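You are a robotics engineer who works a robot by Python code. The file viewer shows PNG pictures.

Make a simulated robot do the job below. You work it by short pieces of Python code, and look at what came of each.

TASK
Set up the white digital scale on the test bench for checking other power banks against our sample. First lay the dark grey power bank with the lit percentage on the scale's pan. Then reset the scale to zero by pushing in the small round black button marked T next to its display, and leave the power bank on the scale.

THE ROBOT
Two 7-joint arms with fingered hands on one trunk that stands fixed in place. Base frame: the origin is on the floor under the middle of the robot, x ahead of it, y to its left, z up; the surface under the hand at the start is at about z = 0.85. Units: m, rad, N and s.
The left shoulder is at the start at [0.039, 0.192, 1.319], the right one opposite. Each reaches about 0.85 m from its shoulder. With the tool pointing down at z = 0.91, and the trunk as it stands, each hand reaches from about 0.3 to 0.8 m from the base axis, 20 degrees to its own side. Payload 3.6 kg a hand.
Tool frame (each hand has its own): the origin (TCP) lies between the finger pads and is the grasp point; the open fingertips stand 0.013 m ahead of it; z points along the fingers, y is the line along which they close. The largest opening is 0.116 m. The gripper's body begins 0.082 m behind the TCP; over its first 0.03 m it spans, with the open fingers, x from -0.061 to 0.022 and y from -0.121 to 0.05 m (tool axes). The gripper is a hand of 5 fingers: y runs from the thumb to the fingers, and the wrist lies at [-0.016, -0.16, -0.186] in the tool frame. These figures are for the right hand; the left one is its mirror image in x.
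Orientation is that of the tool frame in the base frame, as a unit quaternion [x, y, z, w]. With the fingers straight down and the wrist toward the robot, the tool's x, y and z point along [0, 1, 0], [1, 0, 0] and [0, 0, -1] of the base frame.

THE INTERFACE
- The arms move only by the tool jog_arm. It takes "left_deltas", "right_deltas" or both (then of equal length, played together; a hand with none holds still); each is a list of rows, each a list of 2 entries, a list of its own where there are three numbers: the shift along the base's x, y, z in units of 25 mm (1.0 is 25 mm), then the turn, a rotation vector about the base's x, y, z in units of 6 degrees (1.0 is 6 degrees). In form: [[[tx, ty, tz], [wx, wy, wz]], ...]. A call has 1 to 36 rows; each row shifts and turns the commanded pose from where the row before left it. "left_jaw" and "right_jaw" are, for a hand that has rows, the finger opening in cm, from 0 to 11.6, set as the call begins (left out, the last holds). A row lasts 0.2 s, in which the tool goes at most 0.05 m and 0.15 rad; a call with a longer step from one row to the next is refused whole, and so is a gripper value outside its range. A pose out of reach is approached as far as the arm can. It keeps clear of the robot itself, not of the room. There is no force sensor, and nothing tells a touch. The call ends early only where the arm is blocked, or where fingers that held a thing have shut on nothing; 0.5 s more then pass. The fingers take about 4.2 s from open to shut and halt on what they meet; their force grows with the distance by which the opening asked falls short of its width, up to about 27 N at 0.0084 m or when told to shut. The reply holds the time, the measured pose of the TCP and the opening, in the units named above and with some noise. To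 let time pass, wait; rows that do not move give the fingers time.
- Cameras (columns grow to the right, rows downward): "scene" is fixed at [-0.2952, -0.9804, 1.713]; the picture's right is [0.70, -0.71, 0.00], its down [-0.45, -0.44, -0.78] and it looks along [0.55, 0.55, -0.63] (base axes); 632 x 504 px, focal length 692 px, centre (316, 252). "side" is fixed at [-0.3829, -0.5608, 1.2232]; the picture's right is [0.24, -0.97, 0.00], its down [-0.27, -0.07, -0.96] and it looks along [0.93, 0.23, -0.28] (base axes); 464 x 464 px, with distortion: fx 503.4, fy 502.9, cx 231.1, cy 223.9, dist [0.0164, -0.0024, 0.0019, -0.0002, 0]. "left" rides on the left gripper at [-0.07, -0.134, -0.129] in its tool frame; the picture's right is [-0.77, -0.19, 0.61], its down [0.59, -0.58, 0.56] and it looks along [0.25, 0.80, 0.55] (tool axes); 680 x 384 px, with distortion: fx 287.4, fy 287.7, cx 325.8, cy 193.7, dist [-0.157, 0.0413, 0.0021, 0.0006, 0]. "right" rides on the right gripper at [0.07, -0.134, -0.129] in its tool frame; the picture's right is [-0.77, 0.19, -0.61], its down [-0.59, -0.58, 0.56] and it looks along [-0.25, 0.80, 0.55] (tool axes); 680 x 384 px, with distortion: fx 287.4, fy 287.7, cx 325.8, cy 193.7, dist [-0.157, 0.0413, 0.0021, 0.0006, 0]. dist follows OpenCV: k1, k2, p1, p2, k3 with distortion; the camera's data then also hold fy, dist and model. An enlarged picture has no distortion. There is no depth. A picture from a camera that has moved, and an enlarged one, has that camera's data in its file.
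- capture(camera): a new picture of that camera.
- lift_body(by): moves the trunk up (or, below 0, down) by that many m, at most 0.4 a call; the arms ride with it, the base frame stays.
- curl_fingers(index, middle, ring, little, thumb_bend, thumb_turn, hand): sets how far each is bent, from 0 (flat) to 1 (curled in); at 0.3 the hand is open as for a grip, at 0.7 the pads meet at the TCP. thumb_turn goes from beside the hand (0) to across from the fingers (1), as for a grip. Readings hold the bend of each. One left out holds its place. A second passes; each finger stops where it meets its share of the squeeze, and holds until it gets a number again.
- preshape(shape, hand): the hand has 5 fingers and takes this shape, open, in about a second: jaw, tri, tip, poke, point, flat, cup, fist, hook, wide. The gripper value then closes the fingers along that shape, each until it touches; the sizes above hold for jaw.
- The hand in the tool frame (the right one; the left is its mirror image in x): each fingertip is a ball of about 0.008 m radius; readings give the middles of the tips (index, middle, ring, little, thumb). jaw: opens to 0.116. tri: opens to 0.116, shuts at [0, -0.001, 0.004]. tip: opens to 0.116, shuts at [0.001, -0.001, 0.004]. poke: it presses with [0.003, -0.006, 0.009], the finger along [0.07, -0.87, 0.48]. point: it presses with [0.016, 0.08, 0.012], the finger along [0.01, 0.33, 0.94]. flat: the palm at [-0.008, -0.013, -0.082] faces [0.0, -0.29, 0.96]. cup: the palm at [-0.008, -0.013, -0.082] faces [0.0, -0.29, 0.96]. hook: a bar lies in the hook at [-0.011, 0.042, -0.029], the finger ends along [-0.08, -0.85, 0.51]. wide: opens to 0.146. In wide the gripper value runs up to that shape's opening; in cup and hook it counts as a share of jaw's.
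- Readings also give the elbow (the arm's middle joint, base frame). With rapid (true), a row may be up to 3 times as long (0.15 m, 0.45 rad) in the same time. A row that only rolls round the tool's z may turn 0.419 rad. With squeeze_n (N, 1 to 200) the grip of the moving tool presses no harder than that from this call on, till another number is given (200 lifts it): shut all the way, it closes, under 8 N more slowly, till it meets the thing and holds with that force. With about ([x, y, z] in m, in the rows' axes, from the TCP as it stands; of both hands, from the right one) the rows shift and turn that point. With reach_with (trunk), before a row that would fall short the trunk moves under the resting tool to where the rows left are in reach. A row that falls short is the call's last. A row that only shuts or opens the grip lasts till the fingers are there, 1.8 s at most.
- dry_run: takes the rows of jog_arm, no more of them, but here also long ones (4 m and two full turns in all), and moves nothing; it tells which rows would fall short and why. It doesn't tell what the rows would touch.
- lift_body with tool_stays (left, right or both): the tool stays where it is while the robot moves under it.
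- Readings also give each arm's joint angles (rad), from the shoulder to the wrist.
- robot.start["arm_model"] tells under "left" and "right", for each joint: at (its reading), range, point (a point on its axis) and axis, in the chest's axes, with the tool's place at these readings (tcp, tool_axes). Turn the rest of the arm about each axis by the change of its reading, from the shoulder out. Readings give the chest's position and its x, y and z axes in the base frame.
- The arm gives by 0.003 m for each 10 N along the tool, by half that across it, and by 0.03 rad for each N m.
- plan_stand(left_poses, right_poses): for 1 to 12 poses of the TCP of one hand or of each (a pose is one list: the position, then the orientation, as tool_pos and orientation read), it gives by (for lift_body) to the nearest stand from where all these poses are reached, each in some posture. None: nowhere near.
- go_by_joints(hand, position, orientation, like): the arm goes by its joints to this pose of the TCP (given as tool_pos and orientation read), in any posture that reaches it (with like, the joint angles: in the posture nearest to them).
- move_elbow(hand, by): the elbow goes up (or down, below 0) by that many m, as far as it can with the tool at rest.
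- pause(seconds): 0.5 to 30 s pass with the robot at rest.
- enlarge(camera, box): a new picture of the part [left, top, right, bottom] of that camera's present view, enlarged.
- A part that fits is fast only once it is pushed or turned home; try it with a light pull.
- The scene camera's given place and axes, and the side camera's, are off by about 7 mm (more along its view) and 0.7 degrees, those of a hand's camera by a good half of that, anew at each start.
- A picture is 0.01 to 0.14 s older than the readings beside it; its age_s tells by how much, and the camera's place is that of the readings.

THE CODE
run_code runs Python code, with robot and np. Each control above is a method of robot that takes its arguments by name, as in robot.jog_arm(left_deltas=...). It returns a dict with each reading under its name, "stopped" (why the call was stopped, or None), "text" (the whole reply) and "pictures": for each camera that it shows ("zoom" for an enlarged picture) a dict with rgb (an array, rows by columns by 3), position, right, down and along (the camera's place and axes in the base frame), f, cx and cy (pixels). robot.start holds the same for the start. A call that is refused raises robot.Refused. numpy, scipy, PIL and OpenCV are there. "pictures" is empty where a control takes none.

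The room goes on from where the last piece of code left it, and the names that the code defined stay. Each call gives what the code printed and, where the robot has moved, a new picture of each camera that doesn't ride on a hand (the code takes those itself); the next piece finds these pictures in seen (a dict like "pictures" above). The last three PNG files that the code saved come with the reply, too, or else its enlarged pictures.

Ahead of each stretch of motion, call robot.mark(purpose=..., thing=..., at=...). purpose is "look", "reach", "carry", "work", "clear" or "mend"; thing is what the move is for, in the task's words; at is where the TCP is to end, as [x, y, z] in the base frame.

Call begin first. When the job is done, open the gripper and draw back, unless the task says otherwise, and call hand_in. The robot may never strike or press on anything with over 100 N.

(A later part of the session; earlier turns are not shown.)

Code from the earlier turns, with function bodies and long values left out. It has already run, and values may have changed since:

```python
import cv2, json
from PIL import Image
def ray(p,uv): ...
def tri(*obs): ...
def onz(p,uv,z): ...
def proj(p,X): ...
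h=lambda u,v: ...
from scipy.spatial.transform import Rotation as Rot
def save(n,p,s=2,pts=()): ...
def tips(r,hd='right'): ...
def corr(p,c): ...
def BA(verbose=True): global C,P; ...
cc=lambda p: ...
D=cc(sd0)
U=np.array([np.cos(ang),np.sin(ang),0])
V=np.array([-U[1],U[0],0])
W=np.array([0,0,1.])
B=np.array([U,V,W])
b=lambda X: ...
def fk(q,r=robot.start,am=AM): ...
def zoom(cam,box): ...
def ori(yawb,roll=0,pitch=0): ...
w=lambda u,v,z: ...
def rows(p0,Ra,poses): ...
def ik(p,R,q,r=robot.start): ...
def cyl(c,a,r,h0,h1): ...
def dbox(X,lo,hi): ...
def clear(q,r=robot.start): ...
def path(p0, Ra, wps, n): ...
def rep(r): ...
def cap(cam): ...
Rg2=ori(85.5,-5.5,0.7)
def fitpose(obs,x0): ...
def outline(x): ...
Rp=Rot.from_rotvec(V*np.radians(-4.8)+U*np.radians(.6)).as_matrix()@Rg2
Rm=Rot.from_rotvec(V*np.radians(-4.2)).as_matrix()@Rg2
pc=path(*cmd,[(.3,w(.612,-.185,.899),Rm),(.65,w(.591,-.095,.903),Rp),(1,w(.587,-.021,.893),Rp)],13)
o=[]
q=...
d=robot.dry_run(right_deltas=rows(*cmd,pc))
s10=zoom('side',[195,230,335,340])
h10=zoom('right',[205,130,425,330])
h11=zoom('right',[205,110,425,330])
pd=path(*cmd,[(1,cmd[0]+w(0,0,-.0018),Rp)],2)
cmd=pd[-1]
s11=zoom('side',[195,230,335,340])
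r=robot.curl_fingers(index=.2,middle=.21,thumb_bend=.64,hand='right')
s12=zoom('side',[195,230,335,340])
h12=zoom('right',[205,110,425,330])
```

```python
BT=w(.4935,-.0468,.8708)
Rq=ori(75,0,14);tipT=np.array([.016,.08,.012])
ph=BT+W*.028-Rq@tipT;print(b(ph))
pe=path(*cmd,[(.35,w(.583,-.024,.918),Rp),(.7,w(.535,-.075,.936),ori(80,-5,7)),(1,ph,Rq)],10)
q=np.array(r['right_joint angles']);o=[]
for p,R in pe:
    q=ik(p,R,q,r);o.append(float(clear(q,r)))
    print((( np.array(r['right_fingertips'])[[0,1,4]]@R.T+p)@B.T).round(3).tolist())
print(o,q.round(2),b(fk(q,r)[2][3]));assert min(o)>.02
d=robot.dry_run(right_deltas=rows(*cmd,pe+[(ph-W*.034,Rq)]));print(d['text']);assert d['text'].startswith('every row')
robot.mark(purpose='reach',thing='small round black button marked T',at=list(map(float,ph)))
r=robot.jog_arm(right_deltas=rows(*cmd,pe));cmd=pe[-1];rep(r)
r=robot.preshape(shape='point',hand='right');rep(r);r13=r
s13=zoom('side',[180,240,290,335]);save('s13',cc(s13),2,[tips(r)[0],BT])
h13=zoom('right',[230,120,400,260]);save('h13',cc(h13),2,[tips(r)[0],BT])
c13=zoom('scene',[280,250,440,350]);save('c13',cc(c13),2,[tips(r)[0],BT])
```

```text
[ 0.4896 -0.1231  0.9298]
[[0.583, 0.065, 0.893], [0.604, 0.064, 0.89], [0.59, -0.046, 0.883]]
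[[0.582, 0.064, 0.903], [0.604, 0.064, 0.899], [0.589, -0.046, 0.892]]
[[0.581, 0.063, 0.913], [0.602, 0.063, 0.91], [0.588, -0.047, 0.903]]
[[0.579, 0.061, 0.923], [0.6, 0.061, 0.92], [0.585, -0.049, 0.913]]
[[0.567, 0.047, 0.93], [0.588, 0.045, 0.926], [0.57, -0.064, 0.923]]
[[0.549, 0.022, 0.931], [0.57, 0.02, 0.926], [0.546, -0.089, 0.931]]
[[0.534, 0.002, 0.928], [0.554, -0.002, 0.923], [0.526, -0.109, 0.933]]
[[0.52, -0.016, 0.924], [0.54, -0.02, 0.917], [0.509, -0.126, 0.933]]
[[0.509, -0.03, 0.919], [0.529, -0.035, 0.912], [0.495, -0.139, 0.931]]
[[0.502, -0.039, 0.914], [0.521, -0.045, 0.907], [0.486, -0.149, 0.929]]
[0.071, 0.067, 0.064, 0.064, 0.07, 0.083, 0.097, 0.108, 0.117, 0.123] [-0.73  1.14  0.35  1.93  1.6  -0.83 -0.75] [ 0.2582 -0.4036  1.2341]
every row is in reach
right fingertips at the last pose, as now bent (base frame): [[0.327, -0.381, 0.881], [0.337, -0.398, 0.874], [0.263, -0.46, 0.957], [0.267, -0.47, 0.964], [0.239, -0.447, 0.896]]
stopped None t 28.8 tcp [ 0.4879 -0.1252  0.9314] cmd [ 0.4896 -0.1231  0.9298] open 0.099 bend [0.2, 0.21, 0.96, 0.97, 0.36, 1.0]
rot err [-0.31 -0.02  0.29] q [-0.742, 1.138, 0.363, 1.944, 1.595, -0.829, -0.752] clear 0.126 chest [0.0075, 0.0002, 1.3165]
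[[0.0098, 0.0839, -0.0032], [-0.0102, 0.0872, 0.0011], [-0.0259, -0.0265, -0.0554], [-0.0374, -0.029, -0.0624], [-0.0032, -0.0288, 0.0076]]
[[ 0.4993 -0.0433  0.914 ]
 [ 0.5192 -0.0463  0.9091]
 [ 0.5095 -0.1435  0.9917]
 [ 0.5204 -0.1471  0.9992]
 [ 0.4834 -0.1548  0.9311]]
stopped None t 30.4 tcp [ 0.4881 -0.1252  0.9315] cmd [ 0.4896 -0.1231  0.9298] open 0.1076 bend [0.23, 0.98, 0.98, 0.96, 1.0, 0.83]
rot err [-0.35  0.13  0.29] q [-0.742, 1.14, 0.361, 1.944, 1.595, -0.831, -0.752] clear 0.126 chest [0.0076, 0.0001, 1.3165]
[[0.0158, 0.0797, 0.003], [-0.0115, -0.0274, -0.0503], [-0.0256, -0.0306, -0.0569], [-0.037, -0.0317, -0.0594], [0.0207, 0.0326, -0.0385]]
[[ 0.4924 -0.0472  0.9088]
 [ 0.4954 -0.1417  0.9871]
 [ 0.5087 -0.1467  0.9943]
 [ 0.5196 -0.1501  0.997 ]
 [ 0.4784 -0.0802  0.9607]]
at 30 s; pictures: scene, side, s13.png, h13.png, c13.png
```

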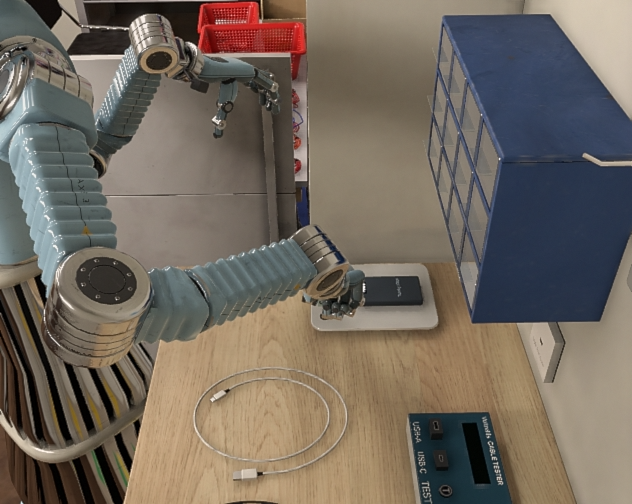

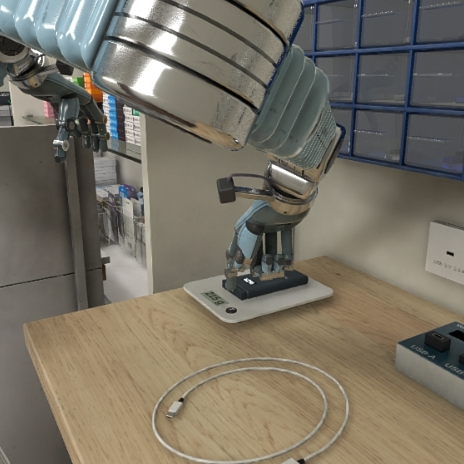

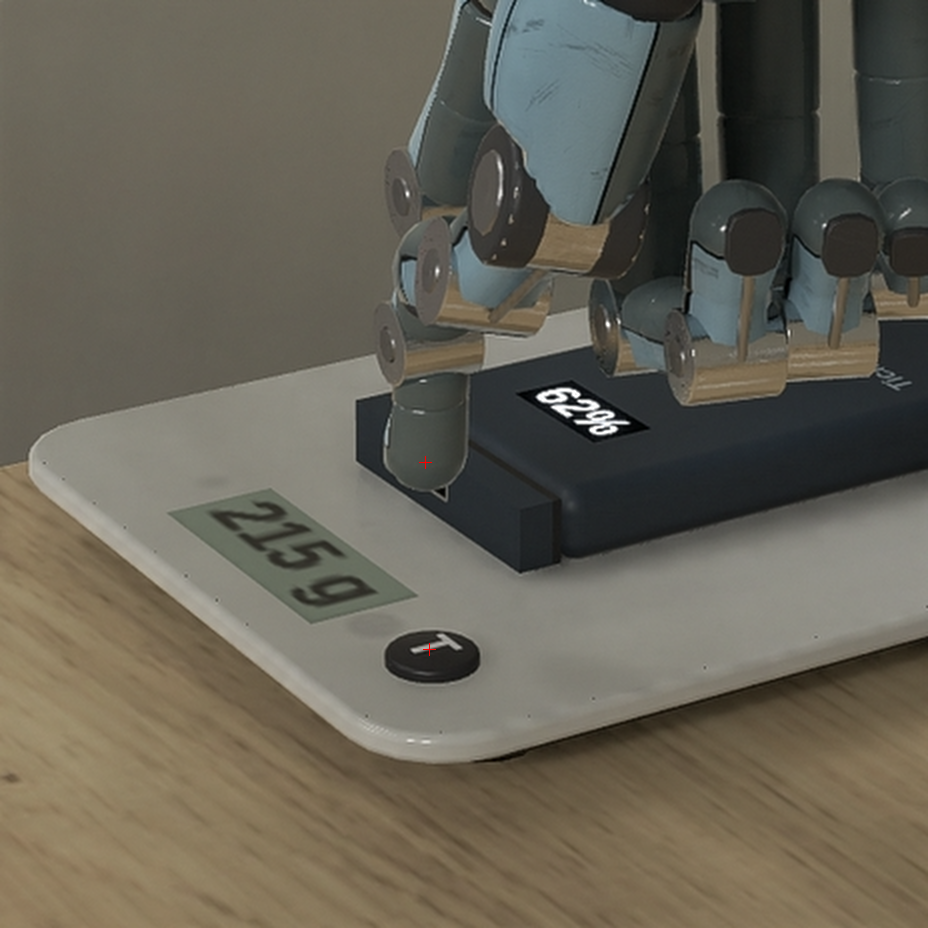

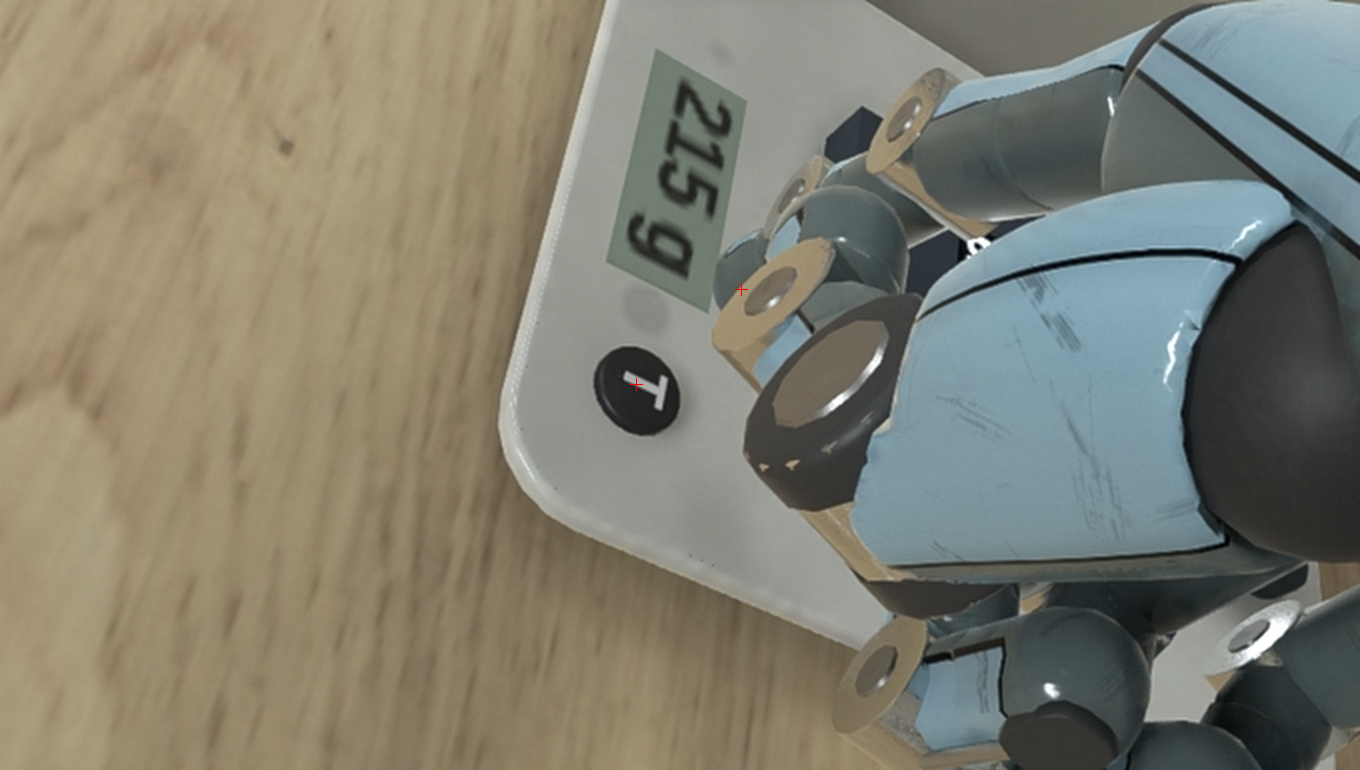

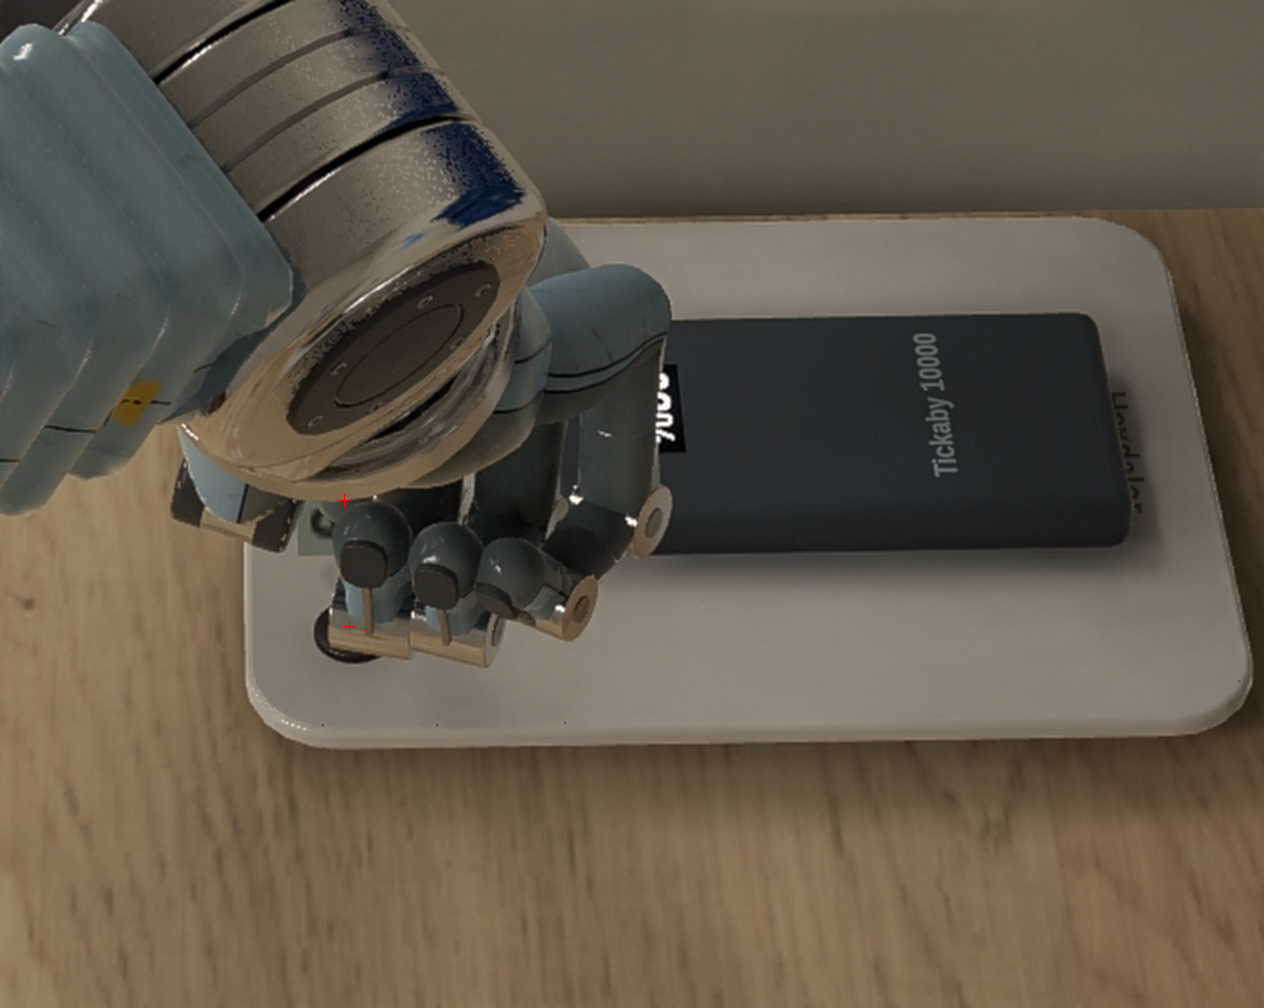

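```python
p0=cmd[0]
pp=[(p0+w(.0015*min(1,dz/.02),0,-dz),Rq) for dz in(.005,.013,.021,.027,.0305,.033,.035)]
robot.mark(purpose='work',thing='small round black button marked T',at=list(map(float,pp[-1][0])))
r=robot.jog_arm(right_deltas=rows(*cmd,pp));cmd=pp[-1];rep(r)
s14=zoom('side',[190,265,268,335]);save('s14',cc(s14),2)
h14=zoom('right',[260,110,400,230]);save('h14',cc(h14),2)
```

```text
stopped None t 32.2 tcp [ 0.4901 -0.1228  0.8973] cmd [ 0.4911 -0.1231  0.8948] open 0.1076 bend [0.23, 1.0, 1.0, 1.0, 1.0, 0.88]
rot err [-0.05 -0.04  0.32] q [-0.661, 1.098, 0.253, 1.868, 1.567, -0.801, -0.808] clear 0.132 chest [0.0074, 0.0004, 1.3165]
[[0.0158, 0.0772, 0.0039], [-0.0109, -0.0266, -0.0525], [-0.026, -0.0305, -0.06], [-0.0386, -0.032, -0.0658], [0.0185, 0.0295, -0.0385]]
[[ 0.4936 -0.0472  0.8748]
 [ 0.4973 -0.1382  0.9547]
 [ 0.5114 -0.144   0.9629]
 [ 0.5235 -0.1472  0.9689]
 [ 0.4818 -0.0814  0.9275]]
at 32 s; pictures: scene, side, s14.png, h14.png
```

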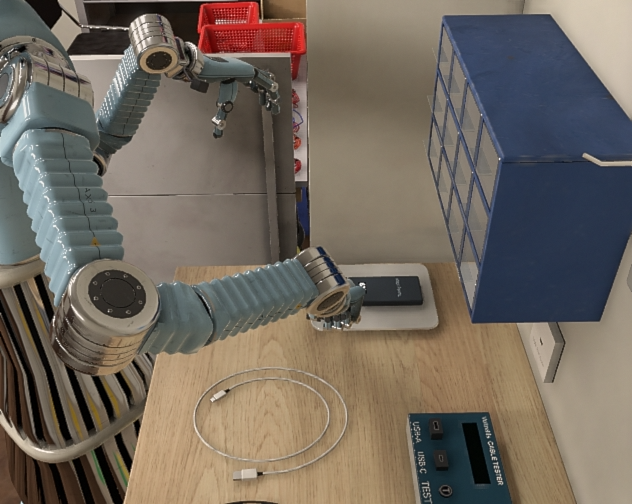

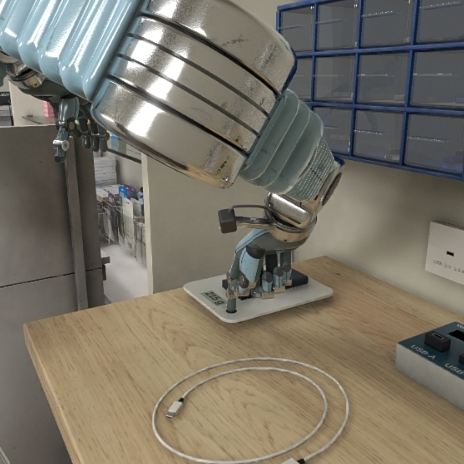

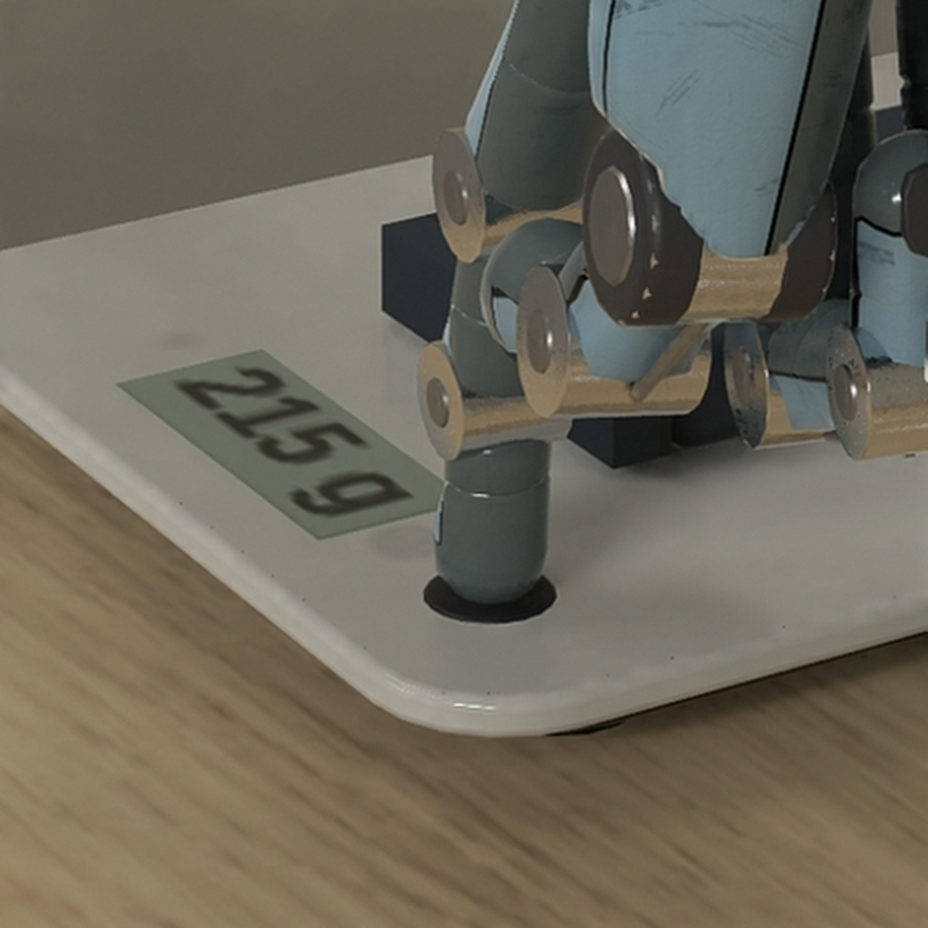

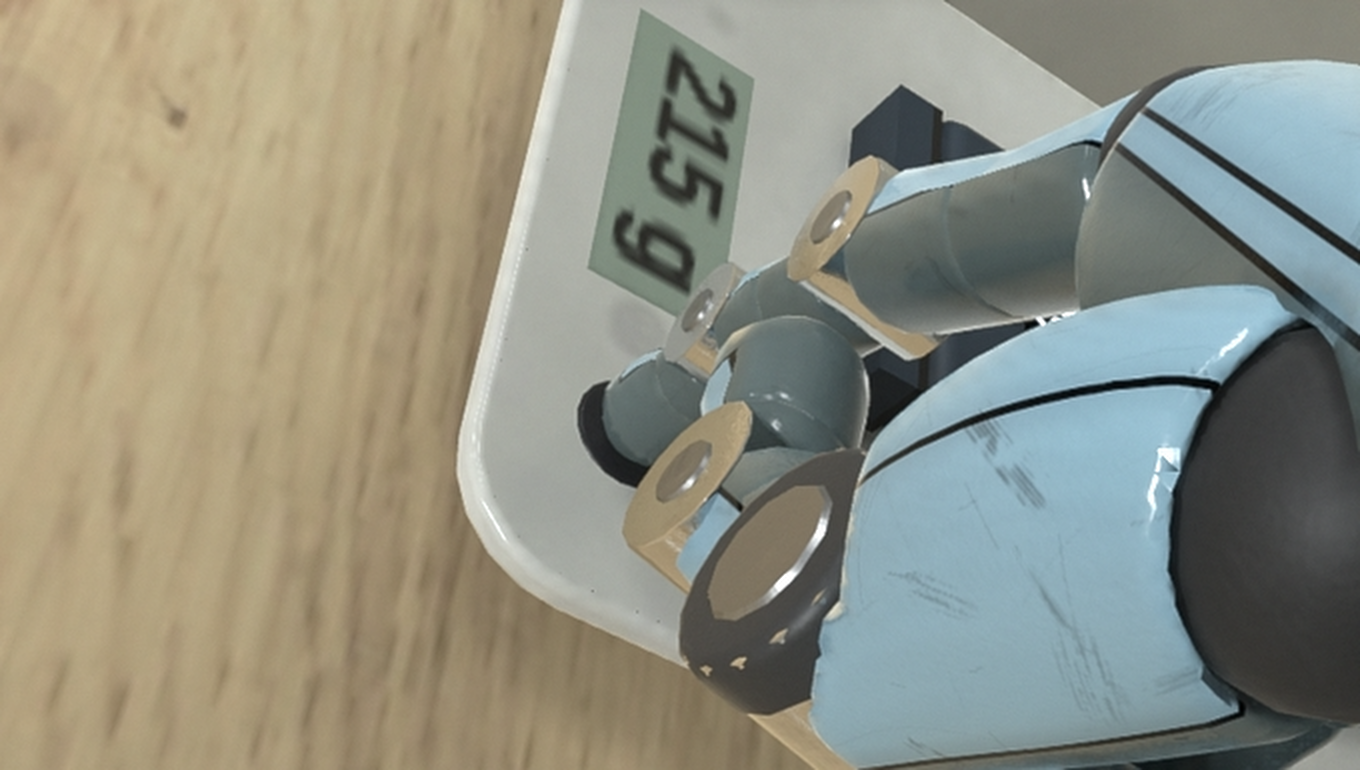

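```python
p0=cmd[0]
pp=[(p0+w(0,0,dz),Rq) for dz in(-.0008,-.0012,0,.005,.014,.024,.03)]
robot.mark(purpose='work',thing='small round black button marked T',at=list(map(float,pp[-1][0])))
r=robot.jog_arm(right_deltas=rows(*cmd,pp));cmd=pp[-1];rep(r)
s15=zoom('side',[180,240,290,335]);save('s15',cc(s15),2)
```

```text
stopped None t 34.1 tcp [ 0.4908 -0.1219  0.9267] cmd [ 0.4911 -0.1231  0.9248] open 0.0 bend [0.23, 1.0, 1.0, 1.0, 1.0, 0.88]
rot err [-0.04 -0.03  0.42] q [-0.721, 1.134, 0.344, 1.93, 1.588, -0.831, -0.757] clear 0.124 chest [0.0076, 0.0002, 1.3164]
[[0.0151, 0.0774, 0.0058], [-0.0109, -0.0266, -0.0525], [-0.026, -0.0305, -0.06], [-0.0386, -0.032, -0.0658], [0.0185, 0.0295, -0.0385]]
[[ 0.4947 -0.0468  0.9023]
 [ 0.498  -0.1373  0.9841]
 [ 0.5121 -0.143   0.9923]
 [ 0.5242 -0.1462  0.9983]
 [ 0.4824 -0.0805  0.9569]]
at 34 s; pictures: scene, side, s15.png
```

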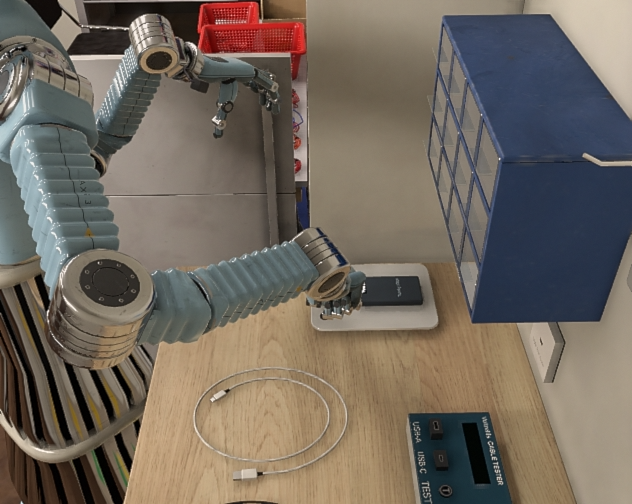

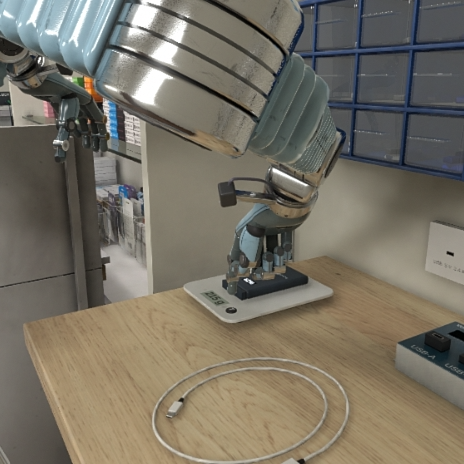

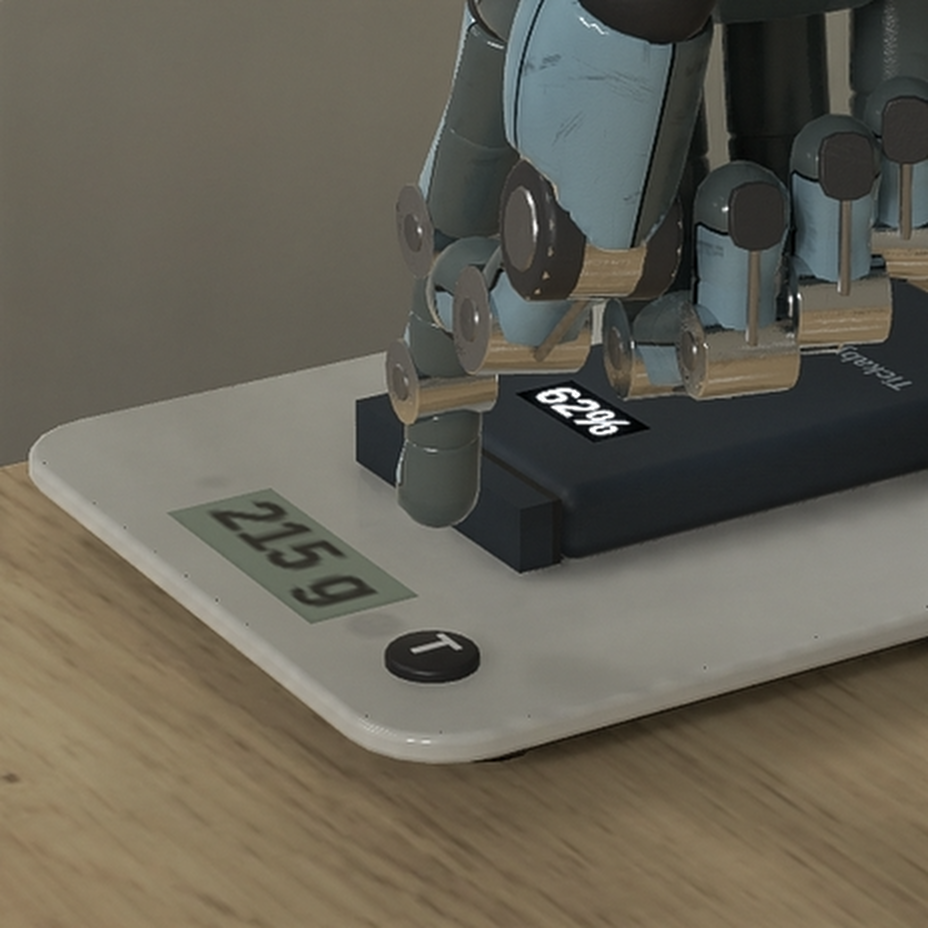

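```python
r=robot.pause(seconds=2)
s16=zoom('side',[190,265,268,335]);save('s16',cc(s16),2)
a=np.hstack([cv2.resize(p['rgb'][250:330,195:295],None,fx=6,fy=6,interpolation=cv2.INTER_CUBIC) for p in(s14,s16)])
Image.fromarray(np.clip(a*1.8,0,255).astype('uint8')).save('cmp.png');print(s16['f'],(BT-D['position'])@D['along'])
```

```text
2995.8 0.7916668825795109
at 36 s; pictures: scene, side, s16.png, cmp.png
```

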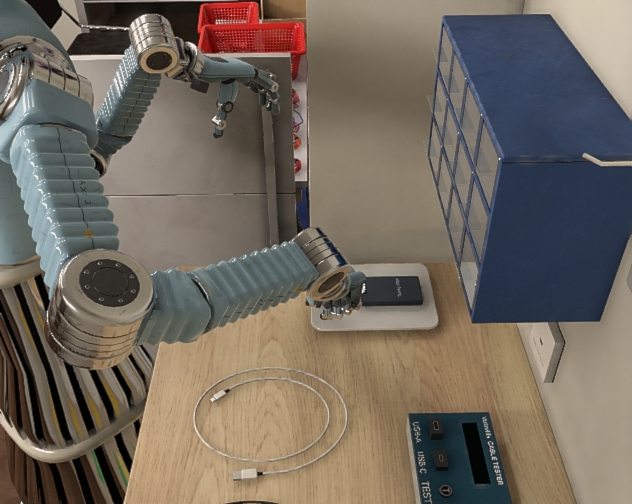

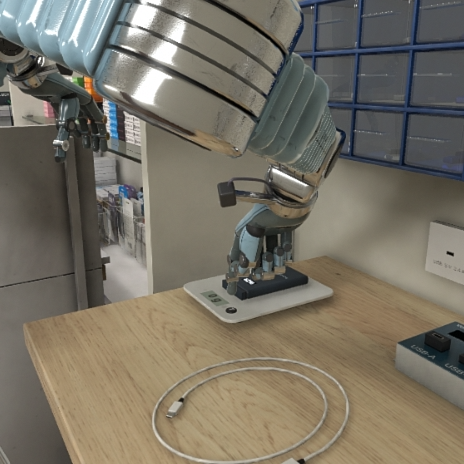

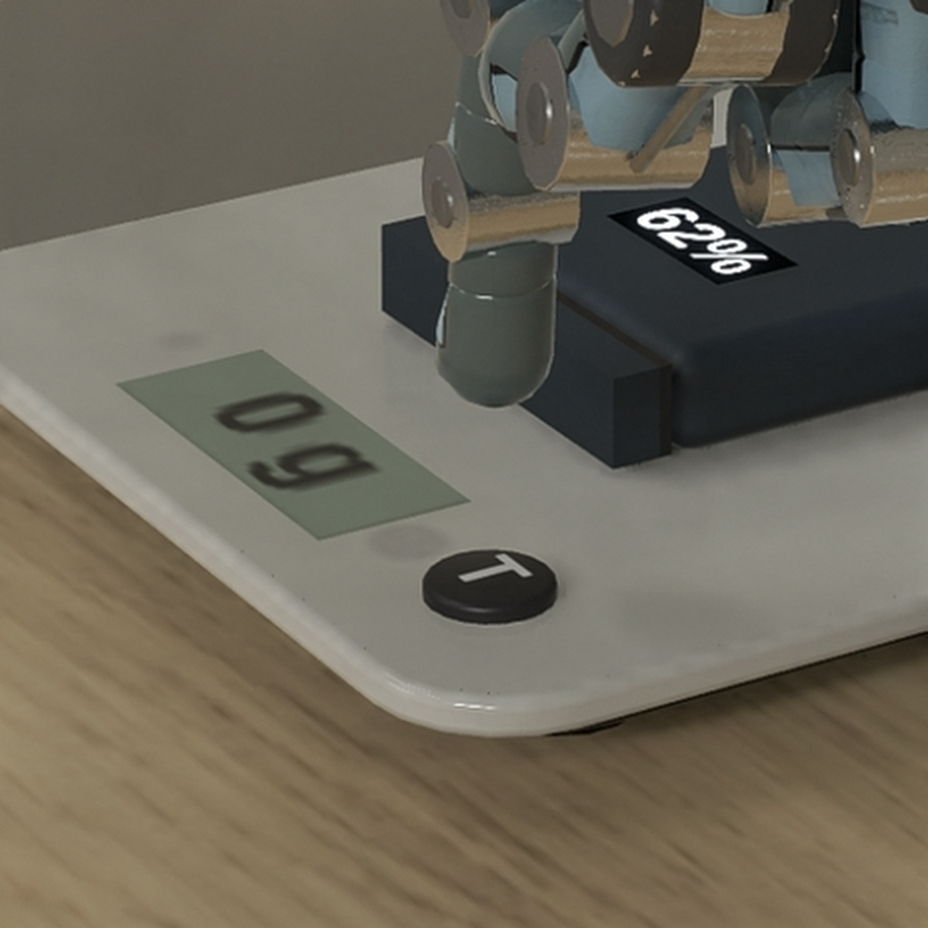

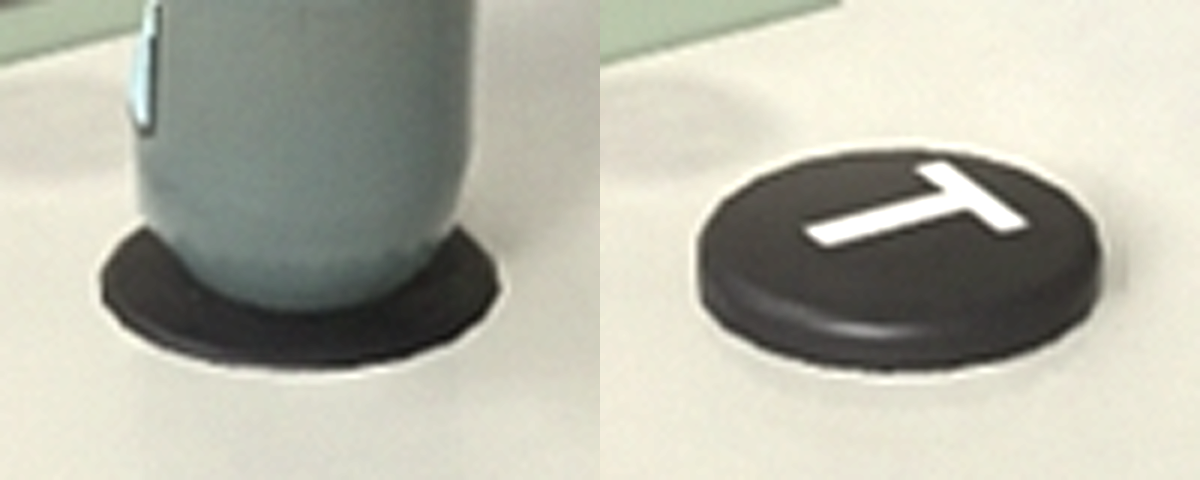

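```python
pf=w(.475,-.15,1.02)
pe=path(*cmd,[(1,pf,ori(72,0,3))],7)
d=robot.dry_run(right_deltas=rows(*cmd,pe));print(d['text']);assert d['text'].startswith('every row')
robot.mark(purpose='clear',thing='white digital scale',at=list(map(float,pf)))
r=robot.jog_arm(right_deltas=rows(*cmd,pe));cmd=pe[-1]
r=robot.preshape(shape='jaw',hand='right');rep(r)
s17=zoom('side',[175,240,345,345]);save('s17',cc(s17),2)
```

```text
every row is in reach
right fingertips at the last pose, as now bent (base frame): [[0.292, -0.392, 1.012], [0.214, -0.461, 1.076], [0.218, -0.476, 1.083], [0.223, -0.487, 1.089], [0.251, -0.41, 1.058]]
stopped None t 38.8 tcp [ 0.4724 -0.1495  1.0221] cmd [ 0.475 -0.15   1.02 ] open 0.1051 bend [0.29, 0.34, 0.38, 0.39, 0.36, 0.97]
rot err [ 0.01  0.17 -0.15] q [-0.904, 0.911, 0.768, 2.056, 1.805, -1.009, -0.883] clear 0.112 chest [0.0077, 0.0002, 1.3163]
[[0.0086, 0.0679, 0.0034], [-0.0098, 0.0597, 0.005], [-0.0286, 0.0553, 0.0023], [-0.0444, 0.0553, -0.0124], [0.0009, -0.0592, 0.0057]]
[[ 0.4852 -0.0825  1.015 ]
 [ 0.5002 -0.0961  1.0138]
 [ 0.5167 -0.106   1.0167]
 [ 0.532  -0.1102  1.0314]
 [ 0.453  -0.2057  1.0197]]
at 39 s; pictures: scene, side, s17.png
```

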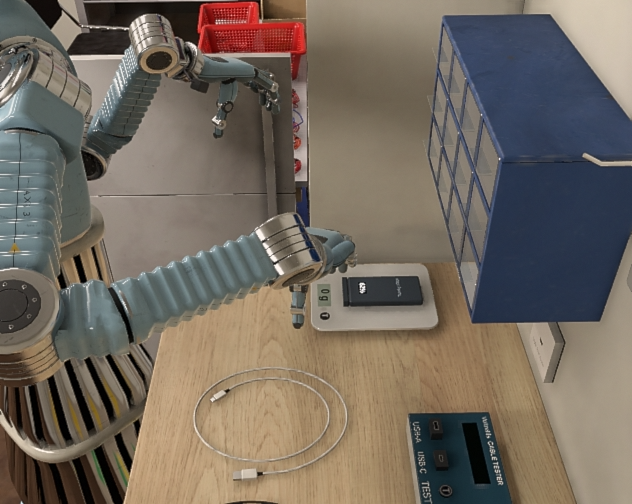

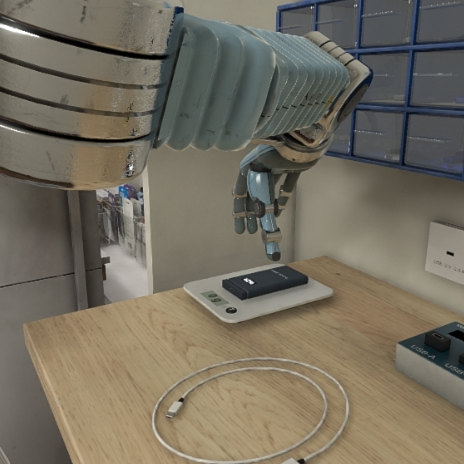

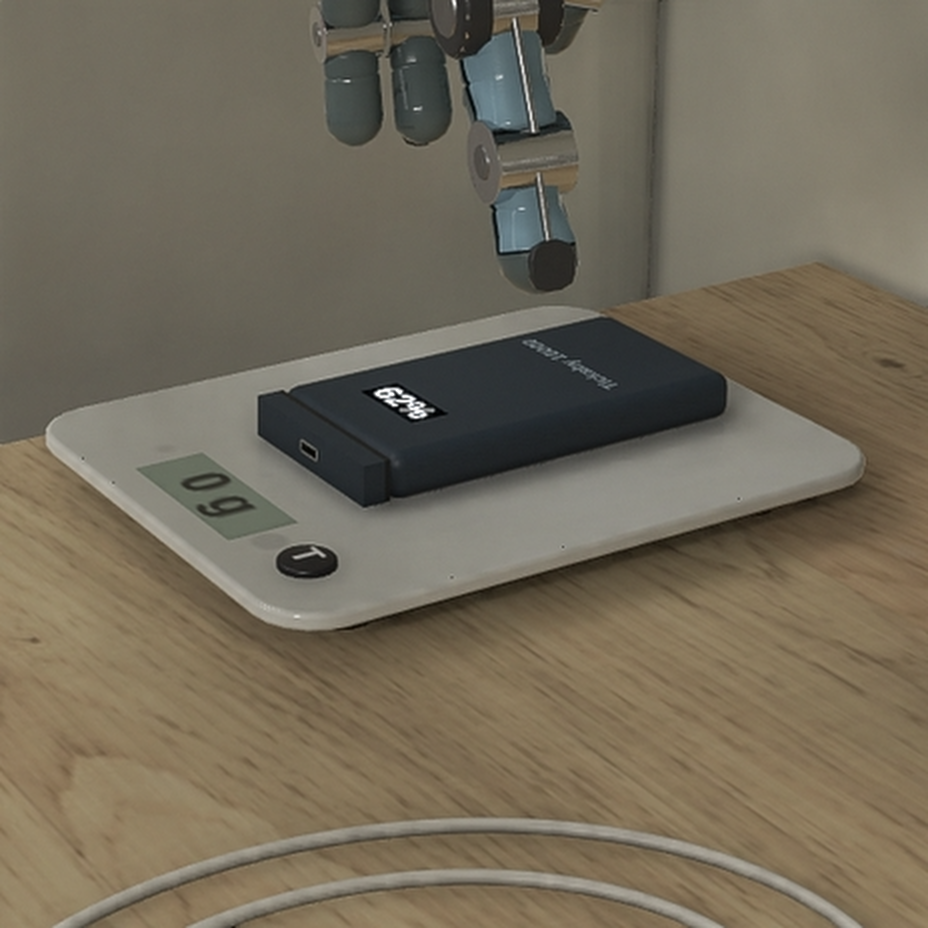

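Request:
hand_in()

```text
Handed in.
```

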